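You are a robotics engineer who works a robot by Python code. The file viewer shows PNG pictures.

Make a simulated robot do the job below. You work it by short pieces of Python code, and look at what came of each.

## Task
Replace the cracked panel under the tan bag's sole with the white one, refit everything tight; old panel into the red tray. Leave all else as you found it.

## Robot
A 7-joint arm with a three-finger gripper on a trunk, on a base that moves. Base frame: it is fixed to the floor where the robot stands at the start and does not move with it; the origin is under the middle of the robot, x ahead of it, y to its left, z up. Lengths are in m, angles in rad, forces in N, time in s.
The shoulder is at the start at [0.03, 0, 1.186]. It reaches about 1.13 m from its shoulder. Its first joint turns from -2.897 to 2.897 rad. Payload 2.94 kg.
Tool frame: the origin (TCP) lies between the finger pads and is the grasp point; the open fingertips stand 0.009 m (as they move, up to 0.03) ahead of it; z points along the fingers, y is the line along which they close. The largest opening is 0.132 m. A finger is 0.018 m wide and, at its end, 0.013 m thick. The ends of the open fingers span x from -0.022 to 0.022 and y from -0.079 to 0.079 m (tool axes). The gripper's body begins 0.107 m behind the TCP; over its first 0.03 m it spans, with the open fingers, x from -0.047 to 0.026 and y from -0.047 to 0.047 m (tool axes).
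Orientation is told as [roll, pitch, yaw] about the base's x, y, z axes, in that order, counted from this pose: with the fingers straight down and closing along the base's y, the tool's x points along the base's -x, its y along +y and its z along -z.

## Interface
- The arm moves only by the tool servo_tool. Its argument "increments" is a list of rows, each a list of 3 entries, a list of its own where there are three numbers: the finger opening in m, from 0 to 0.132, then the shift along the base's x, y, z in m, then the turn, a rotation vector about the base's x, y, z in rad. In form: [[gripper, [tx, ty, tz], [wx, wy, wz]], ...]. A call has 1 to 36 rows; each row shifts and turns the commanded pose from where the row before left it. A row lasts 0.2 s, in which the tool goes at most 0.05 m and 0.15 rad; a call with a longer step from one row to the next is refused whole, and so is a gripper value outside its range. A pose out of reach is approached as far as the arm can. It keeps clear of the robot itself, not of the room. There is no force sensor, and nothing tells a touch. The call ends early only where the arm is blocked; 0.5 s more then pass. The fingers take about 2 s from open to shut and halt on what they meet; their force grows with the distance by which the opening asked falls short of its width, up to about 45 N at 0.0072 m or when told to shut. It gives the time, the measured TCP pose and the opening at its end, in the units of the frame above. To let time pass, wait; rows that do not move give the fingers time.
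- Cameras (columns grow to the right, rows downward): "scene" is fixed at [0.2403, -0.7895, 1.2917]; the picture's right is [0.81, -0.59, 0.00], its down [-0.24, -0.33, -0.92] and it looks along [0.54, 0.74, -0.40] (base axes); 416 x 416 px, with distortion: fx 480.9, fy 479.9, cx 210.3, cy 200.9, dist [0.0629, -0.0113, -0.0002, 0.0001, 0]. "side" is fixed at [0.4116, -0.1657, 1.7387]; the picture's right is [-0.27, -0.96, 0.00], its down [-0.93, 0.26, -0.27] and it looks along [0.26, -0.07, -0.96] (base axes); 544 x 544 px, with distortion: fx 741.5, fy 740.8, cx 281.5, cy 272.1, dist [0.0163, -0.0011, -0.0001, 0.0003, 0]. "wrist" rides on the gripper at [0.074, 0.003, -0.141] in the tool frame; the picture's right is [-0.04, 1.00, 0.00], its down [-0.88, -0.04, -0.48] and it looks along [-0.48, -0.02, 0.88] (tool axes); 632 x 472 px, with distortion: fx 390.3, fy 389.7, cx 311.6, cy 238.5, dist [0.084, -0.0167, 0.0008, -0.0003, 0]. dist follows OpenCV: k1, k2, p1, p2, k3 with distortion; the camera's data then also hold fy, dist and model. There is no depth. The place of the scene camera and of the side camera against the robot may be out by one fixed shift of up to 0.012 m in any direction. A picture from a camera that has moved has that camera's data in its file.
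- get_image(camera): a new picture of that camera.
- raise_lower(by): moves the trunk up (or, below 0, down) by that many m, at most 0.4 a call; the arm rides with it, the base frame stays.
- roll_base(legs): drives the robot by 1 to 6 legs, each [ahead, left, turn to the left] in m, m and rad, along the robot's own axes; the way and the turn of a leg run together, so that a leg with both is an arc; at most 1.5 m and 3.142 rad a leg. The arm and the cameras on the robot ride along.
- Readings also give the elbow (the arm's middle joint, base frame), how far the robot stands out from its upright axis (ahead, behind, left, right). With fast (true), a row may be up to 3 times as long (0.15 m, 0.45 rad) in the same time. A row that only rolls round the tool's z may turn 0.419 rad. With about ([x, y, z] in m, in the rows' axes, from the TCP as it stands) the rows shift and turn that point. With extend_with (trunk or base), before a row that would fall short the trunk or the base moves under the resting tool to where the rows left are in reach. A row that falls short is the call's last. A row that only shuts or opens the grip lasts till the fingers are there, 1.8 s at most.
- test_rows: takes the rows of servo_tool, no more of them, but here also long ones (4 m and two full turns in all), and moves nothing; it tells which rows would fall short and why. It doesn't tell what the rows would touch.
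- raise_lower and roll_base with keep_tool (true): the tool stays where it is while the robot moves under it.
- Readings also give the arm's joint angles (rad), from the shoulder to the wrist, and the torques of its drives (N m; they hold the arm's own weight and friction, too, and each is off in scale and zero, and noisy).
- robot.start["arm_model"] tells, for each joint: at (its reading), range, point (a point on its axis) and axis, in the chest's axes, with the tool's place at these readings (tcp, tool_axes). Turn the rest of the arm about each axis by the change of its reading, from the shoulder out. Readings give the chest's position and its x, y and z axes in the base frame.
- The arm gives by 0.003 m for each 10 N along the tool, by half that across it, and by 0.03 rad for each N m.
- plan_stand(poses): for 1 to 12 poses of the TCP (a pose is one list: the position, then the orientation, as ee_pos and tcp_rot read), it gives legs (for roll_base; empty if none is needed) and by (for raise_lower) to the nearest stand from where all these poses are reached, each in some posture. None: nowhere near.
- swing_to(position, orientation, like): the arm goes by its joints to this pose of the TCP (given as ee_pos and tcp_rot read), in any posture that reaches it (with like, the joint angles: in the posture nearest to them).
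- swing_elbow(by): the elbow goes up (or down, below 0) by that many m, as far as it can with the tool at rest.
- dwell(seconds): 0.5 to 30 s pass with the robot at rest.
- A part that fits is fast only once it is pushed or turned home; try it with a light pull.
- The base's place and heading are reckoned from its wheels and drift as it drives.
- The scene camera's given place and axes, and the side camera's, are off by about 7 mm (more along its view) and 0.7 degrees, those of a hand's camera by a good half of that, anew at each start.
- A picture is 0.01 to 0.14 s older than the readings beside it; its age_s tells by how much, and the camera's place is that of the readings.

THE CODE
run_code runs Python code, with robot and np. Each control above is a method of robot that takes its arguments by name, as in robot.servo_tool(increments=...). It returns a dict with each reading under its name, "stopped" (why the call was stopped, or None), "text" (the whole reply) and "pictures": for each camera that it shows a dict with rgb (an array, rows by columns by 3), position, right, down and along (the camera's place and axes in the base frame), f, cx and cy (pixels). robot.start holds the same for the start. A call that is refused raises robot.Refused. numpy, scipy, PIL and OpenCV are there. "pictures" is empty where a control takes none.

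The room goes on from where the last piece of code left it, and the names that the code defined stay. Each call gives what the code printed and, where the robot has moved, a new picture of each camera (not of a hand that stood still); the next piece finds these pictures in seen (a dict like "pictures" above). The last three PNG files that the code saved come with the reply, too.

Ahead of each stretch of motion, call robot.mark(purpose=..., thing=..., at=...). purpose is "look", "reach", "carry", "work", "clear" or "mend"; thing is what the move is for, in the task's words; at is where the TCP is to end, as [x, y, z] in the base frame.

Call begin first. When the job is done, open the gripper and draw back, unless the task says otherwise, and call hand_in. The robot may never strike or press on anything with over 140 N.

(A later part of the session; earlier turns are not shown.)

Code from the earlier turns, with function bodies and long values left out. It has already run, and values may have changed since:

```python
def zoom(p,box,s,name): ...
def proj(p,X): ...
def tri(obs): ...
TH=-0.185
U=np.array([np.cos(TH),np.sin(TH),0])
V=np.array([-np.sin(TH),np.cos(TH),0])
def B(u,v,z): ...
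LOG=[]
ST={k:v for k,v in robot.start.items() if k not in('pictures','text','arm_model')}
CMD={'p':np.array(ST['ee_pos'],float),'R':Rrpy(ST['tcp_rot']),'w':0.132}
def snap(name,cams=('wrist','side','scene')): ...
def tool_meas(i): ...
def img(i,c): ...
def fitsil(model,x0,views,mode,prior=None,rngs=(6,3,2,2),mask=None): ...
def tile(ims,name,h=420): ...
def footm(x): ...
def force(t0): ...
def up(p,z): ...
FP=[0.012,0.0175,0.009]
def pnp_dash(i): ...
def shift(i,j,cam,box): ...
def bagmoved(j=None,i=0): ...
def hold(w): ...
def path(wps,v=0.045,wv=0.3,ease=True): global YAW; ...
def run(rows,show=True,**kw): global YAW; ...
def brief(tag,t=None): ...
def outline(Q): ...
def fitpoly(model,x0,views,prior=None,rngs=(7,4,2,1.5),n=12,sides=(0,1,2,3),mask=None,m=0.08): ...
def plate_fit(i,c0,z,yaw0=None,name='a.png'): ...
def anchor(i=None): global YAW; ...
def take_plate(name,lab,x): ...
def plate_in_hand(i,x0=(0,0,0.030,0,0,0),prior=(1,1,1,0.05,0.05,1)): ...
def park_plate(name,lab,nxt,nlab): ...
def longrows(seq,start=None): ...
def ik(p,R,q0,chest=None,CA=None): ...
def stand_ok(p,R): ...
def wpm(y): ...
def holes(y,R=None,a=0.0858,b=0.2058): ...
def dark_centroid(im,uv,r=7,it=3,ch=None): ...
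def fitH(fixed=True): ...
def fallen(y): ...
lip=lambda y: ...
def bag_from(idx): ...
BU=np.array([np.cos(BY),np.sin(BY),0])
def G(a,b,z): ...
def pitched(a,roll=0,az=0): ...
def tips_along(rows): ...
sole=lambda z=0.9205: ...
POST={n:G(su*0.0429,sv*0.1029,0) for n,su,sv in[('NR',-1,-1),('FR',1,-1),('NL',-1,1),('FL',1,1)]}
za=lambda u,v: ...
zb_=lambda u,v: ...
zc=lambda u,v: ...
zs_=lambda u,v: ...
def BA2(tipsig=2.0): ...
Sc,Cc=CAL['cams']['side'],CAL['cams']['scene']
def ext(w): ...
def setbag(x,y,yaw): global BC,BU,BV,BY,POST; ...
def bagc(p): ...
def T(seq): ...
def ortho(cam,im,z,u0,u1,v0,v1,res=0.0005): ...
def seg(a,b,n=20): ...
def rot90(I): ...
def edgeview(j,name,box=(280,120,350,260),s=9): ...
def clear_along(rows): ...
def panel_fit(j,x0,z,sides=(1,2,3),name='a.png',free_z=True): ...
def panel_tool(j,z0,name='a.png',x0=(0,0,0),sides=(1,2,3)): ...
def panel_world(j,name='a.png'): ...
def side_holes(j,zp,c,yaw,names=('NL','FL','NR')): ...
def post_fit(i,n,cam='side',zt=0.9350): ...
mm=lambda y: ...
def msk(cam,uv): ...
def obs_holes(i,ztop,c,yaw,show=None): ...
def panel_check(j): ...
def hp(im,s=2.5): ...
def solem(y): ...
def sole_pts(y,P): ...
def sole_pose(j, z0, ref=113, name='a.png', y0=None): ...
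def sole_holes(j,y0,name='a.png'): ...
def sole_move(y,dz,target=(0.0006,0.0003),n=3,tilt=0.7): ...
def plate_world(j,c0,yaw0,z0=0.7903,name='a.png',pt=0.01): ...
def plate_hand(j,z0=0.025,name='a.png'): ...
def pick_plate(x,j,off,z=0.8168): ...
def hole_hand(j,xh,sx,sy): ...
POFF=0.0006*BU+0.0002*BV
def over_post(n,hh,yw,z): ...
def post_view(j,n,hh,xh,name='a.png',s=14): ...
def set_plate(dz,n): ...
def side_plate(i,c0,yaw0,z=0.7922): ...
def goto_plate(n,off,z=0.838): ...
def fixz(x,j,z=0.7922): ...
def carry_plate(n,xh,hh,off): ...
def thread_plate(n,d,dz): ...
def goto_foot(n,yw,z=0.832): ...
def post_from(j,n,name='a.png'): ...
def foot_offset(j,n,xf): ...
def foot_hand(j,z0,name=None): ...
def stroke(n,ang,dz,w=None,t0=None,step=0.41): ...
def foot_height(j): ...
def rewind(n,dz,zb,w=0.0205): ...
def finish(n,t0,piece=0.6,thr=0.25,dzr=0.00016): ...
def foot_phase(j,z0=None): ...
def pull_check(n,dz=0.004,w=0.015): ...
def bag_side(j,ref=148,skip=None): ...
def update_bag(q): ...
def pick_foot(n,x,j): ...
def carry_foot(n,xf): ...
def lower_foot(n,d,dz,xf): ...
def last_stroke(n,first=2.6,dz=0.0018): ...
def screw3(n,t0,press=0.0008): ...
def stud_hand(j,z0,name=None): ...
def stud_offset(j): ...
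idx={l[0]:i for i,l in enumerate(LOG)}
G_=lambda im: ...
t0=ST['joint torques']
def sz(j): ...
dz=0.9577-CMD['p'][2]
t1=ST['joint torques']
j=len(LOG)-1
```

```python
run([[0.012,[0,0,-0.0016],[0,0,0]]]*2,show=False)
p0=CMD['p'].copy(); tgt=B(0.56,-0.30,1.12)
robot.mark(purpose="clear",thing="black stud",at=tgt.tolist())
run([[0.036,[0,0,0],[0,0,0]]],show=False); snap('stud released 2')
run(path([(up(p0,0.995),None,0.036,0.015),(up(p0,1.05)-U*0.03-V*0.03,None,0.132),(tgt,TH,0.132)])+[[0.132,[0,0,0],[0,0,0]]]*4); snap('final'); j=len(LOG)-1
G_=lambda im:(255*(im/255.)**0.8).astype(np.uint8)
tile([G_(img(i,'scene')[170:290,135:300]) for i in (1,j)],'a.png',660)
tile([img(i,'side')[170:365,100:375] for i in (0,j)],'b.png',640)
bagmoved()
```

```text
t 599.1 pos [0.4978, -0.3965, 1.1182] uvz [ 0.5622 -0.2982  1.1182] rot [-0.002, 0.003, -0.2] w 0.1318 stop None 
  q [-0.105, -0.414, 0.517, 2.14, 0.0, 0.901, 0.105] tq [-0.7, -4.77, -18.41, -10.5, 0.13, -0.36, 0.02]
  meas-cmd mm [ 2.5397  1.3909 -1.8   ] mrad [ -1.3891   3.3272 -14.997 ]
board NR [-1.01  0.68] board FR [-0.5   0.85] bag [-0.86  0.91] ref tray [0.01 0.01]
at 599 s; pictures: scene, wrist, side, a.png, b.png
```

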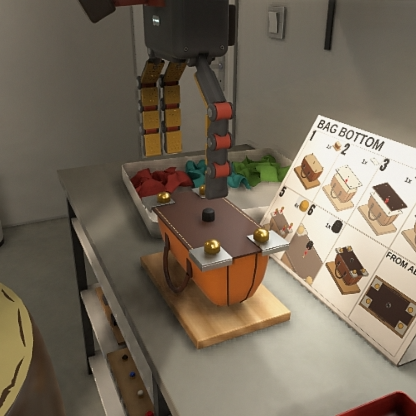

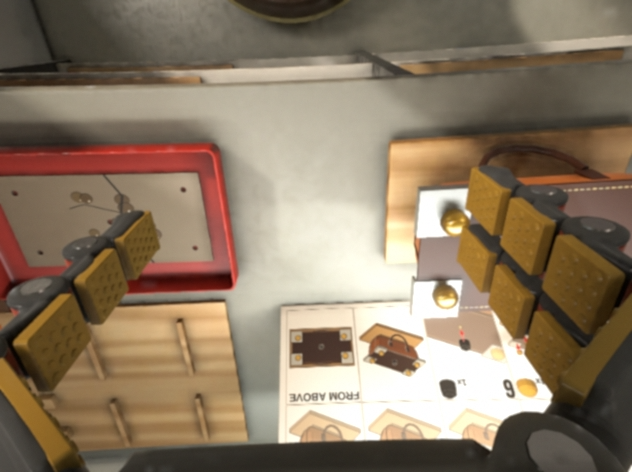

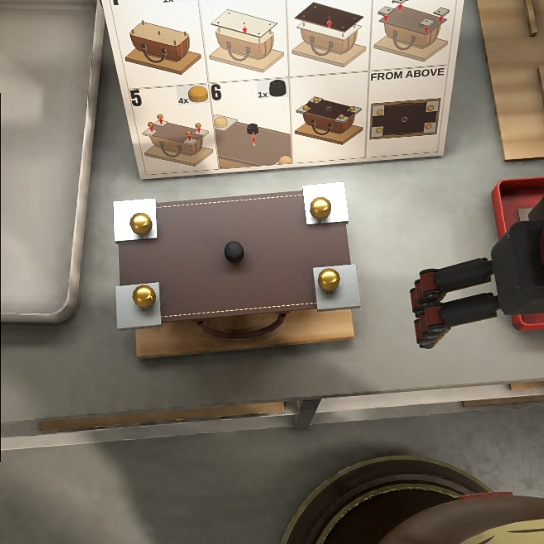

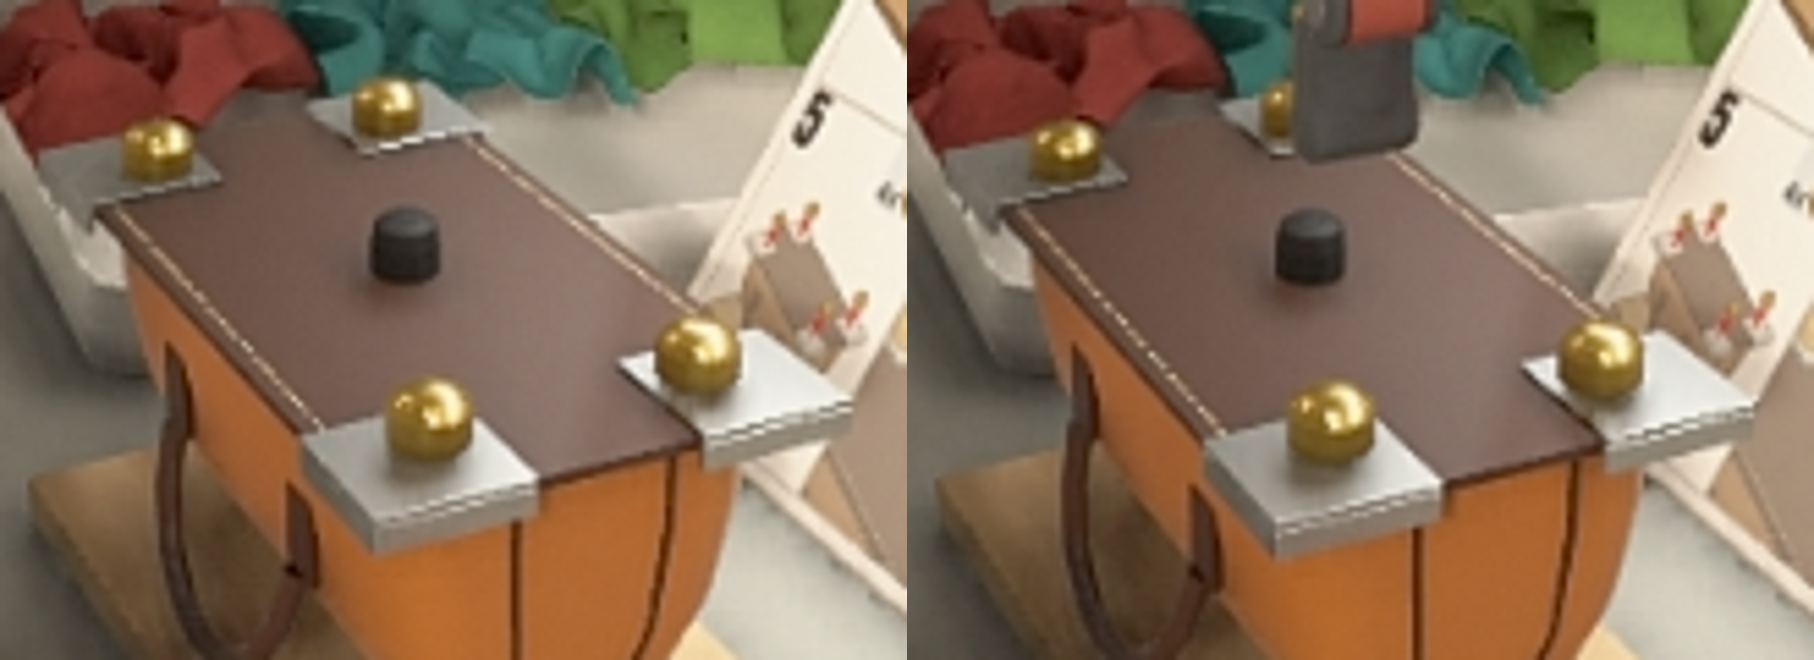

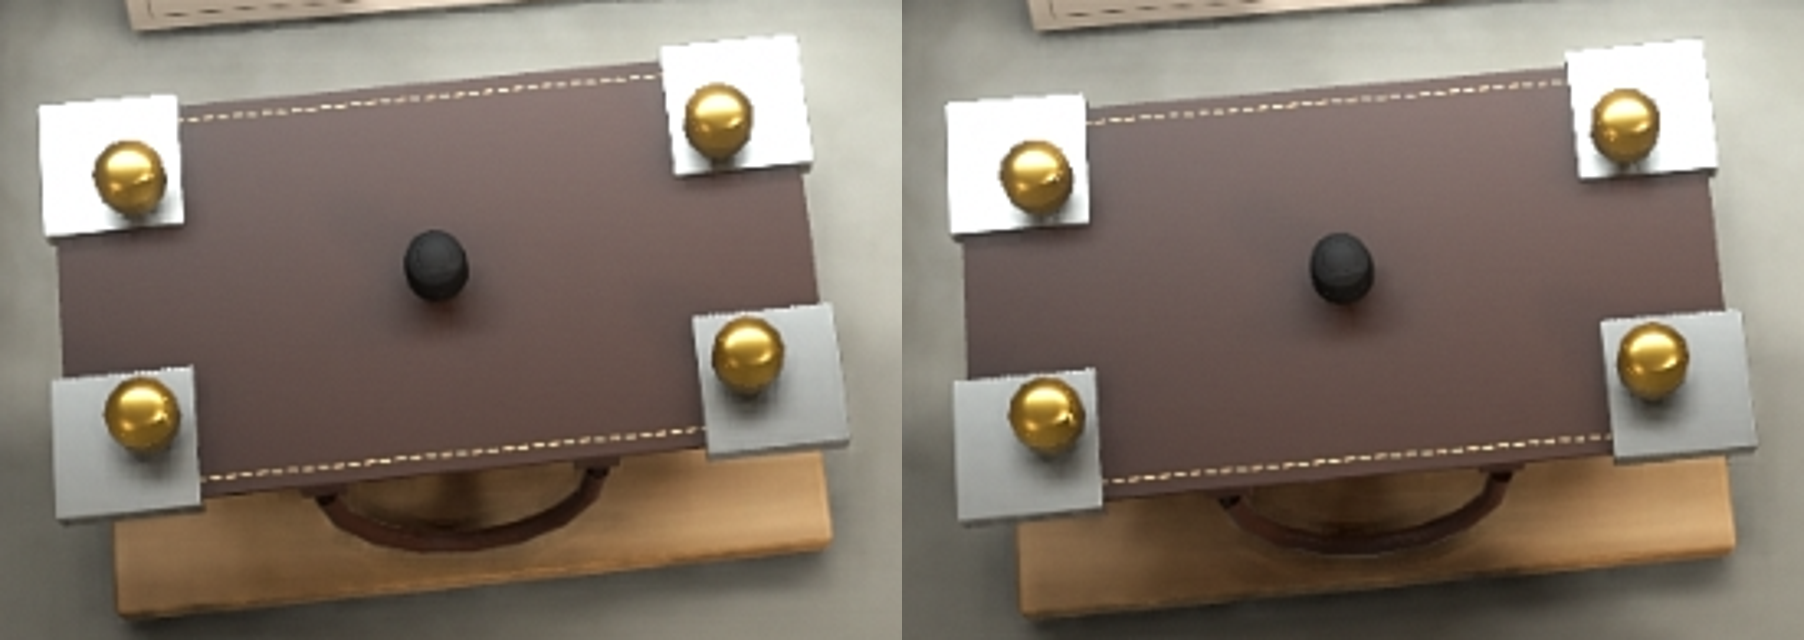

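```python
def dpos(n,i_scene,z):
    X=up(POST[n],z); out=[]
    us=proj(Sc,X[None])[0]; uc=proj(Cc,X[None])[0]
    bs=(int(us[0])-13,int(us[1])-13,int(us[0])+14,int(us[1])+14); bc=(int(uc[0])-8,int(uc[1])-8,int(uc[0])+10,int(uc[1])+9)
    ds=shift(0,j,'side',bs); dc=shift(0,i_scene,'scene',bc)
    A,_=tri([(Sc,us),(Cc,uc)]); Bq,e=tri([(Sc,us+ds),(Cc,uc+dc)])
    print(n,'moved mm',((Bq-A)*1000).round(2),np.round(e,2).ravel())
for n in ('NR','FR','NL'): dpos(n,j,0.935)
dpos('FL',idx['over stud 2'],0.935); dpos('C',j,0.933)
for nm,cam,b in (('sheet','side',(300,90,440,150)),('grey tray','side',(20,280,90,330)),('red tray','side',(488,170,540,200)),('rail board','side',(485,120,503,165)),('cloths','scene',(235,155,285,190))):
    print(nm,shift(0,j,cam,b))
tile([img(0,'side'),img(j,'side')],'a.png',544)
zoom(img(j,'wrist'),(0,130,260,460),3,'b.png')
```

```text
NR moved mm [-2.04 -0.35 -0.01] [ 0.01 -0.04 -0.03  0.01]
FR moved mm [-2.27 -1.15  0.01] [-0.01  0.03  0.02 -0.01]
NL moved mm [-0.42 -0.7   0.26] [ 0.   -0.02 -0.01  0.  ]
FL moved mm [-0.56 -1.49  0.28] [-0.01  0.07  0.04 -0.01]
C moved mm [-1.39 -0.88  0.09] [-0.02  0.08  0.05 -0.02]
sheet [-0.01  0.01]
grey tray [-0.02  0.01]
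red tray [-0.05  0.01]
rail board [-0.04  0.01]
cloths [0.01 0.01]
at 599 s; pictures: a.png, b.png
```

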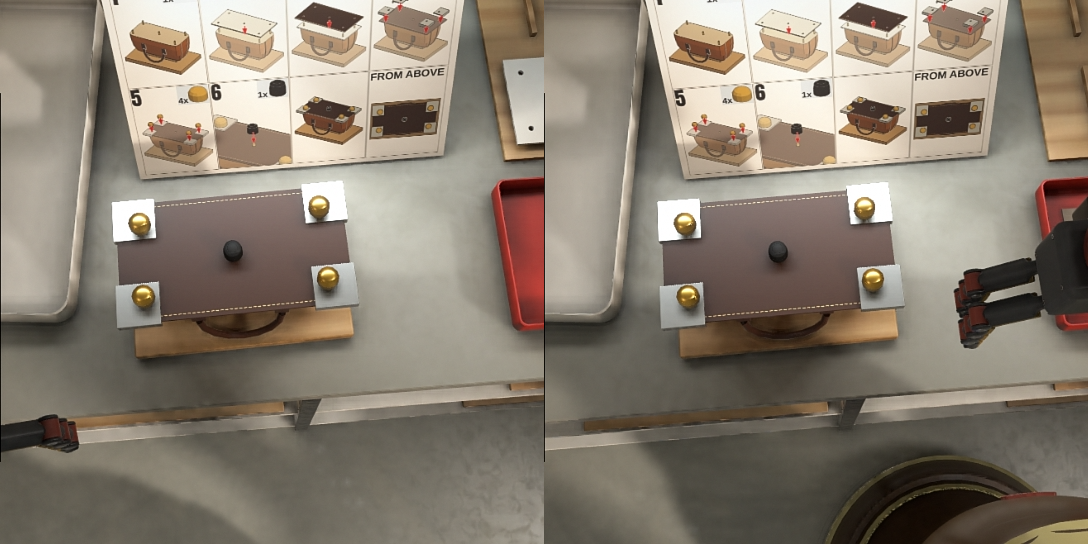

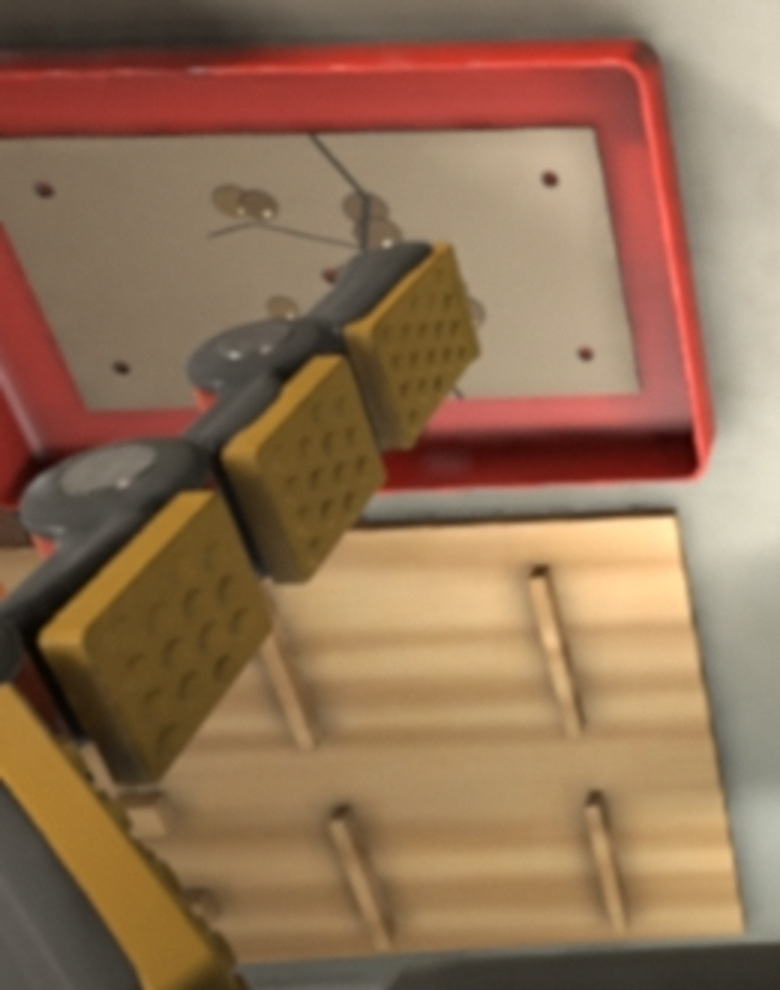

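```python
def foot3(n,i_side,i_scene):
    m=lambda y:footm(np.r_[y[:3],0.012,FP[1:]])
    x0=np.r_[(POST[n]+POFF)[:2],0.9262]
    x,e=fitsil(m,x0,[(Sc,img(i_side,'side')),(Cc,img(i_scene,'scene'))],'gold',rngs=(3,2,1.5))
    return x
late=[i for i in range(idx['over stud 2'],len(LOG)) if 'scene' in LOG[i][1]]
for n in ('NR','FR','NL','FL'):
    a0=[foot3(n,0,i)[2] for i in (0,1)]
    ok=[idx['over stud 2'],idx['stud gripped 2']]+([j] if n!='FL' else [])
    a1=[foot3(n,j,i)[2] for i in ok]
    print(n,np.round(a0,5),np.round(a1,5),'diff mm',round((np.mean(a1)-np.mean(a0))*1000,2))
i1=idx['over stud 2']
tile([img(0,'scene')[178:214,150:220],img(i1,'scene')[178:214,150:220]],'a.png',460)
```

```text
NR [0.9267 0.9269] [0.9271 0.9271 0.927 ] diff mm 0.24
FR [0.9268 0.9268] [0.9267 0.9267 0.9266] diff mm -0.16
NL [0.9282 0.928 ] [0.9281 0.9281 0.928 ] diff mm -0.05
FL [0.9277 0.9277] [0.9275 0.9275] diff mm -0.24
at 599 s; pictures: a.png
```

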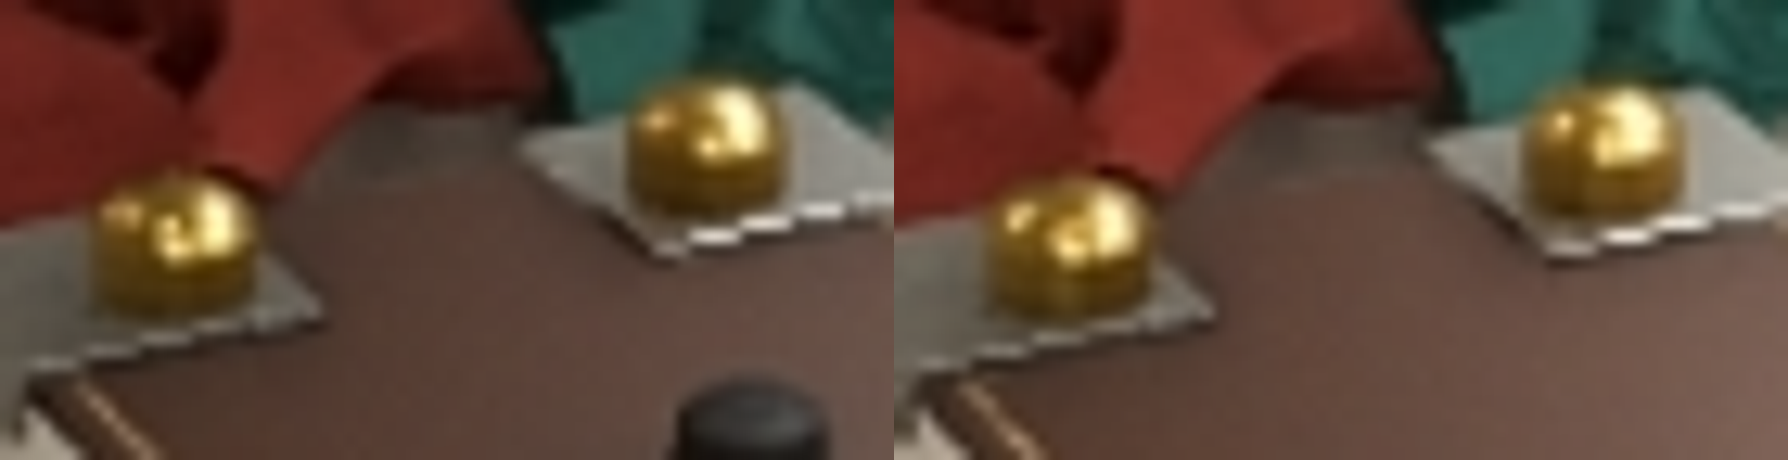

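Request:
hand_in()

```text
Handed in.
```

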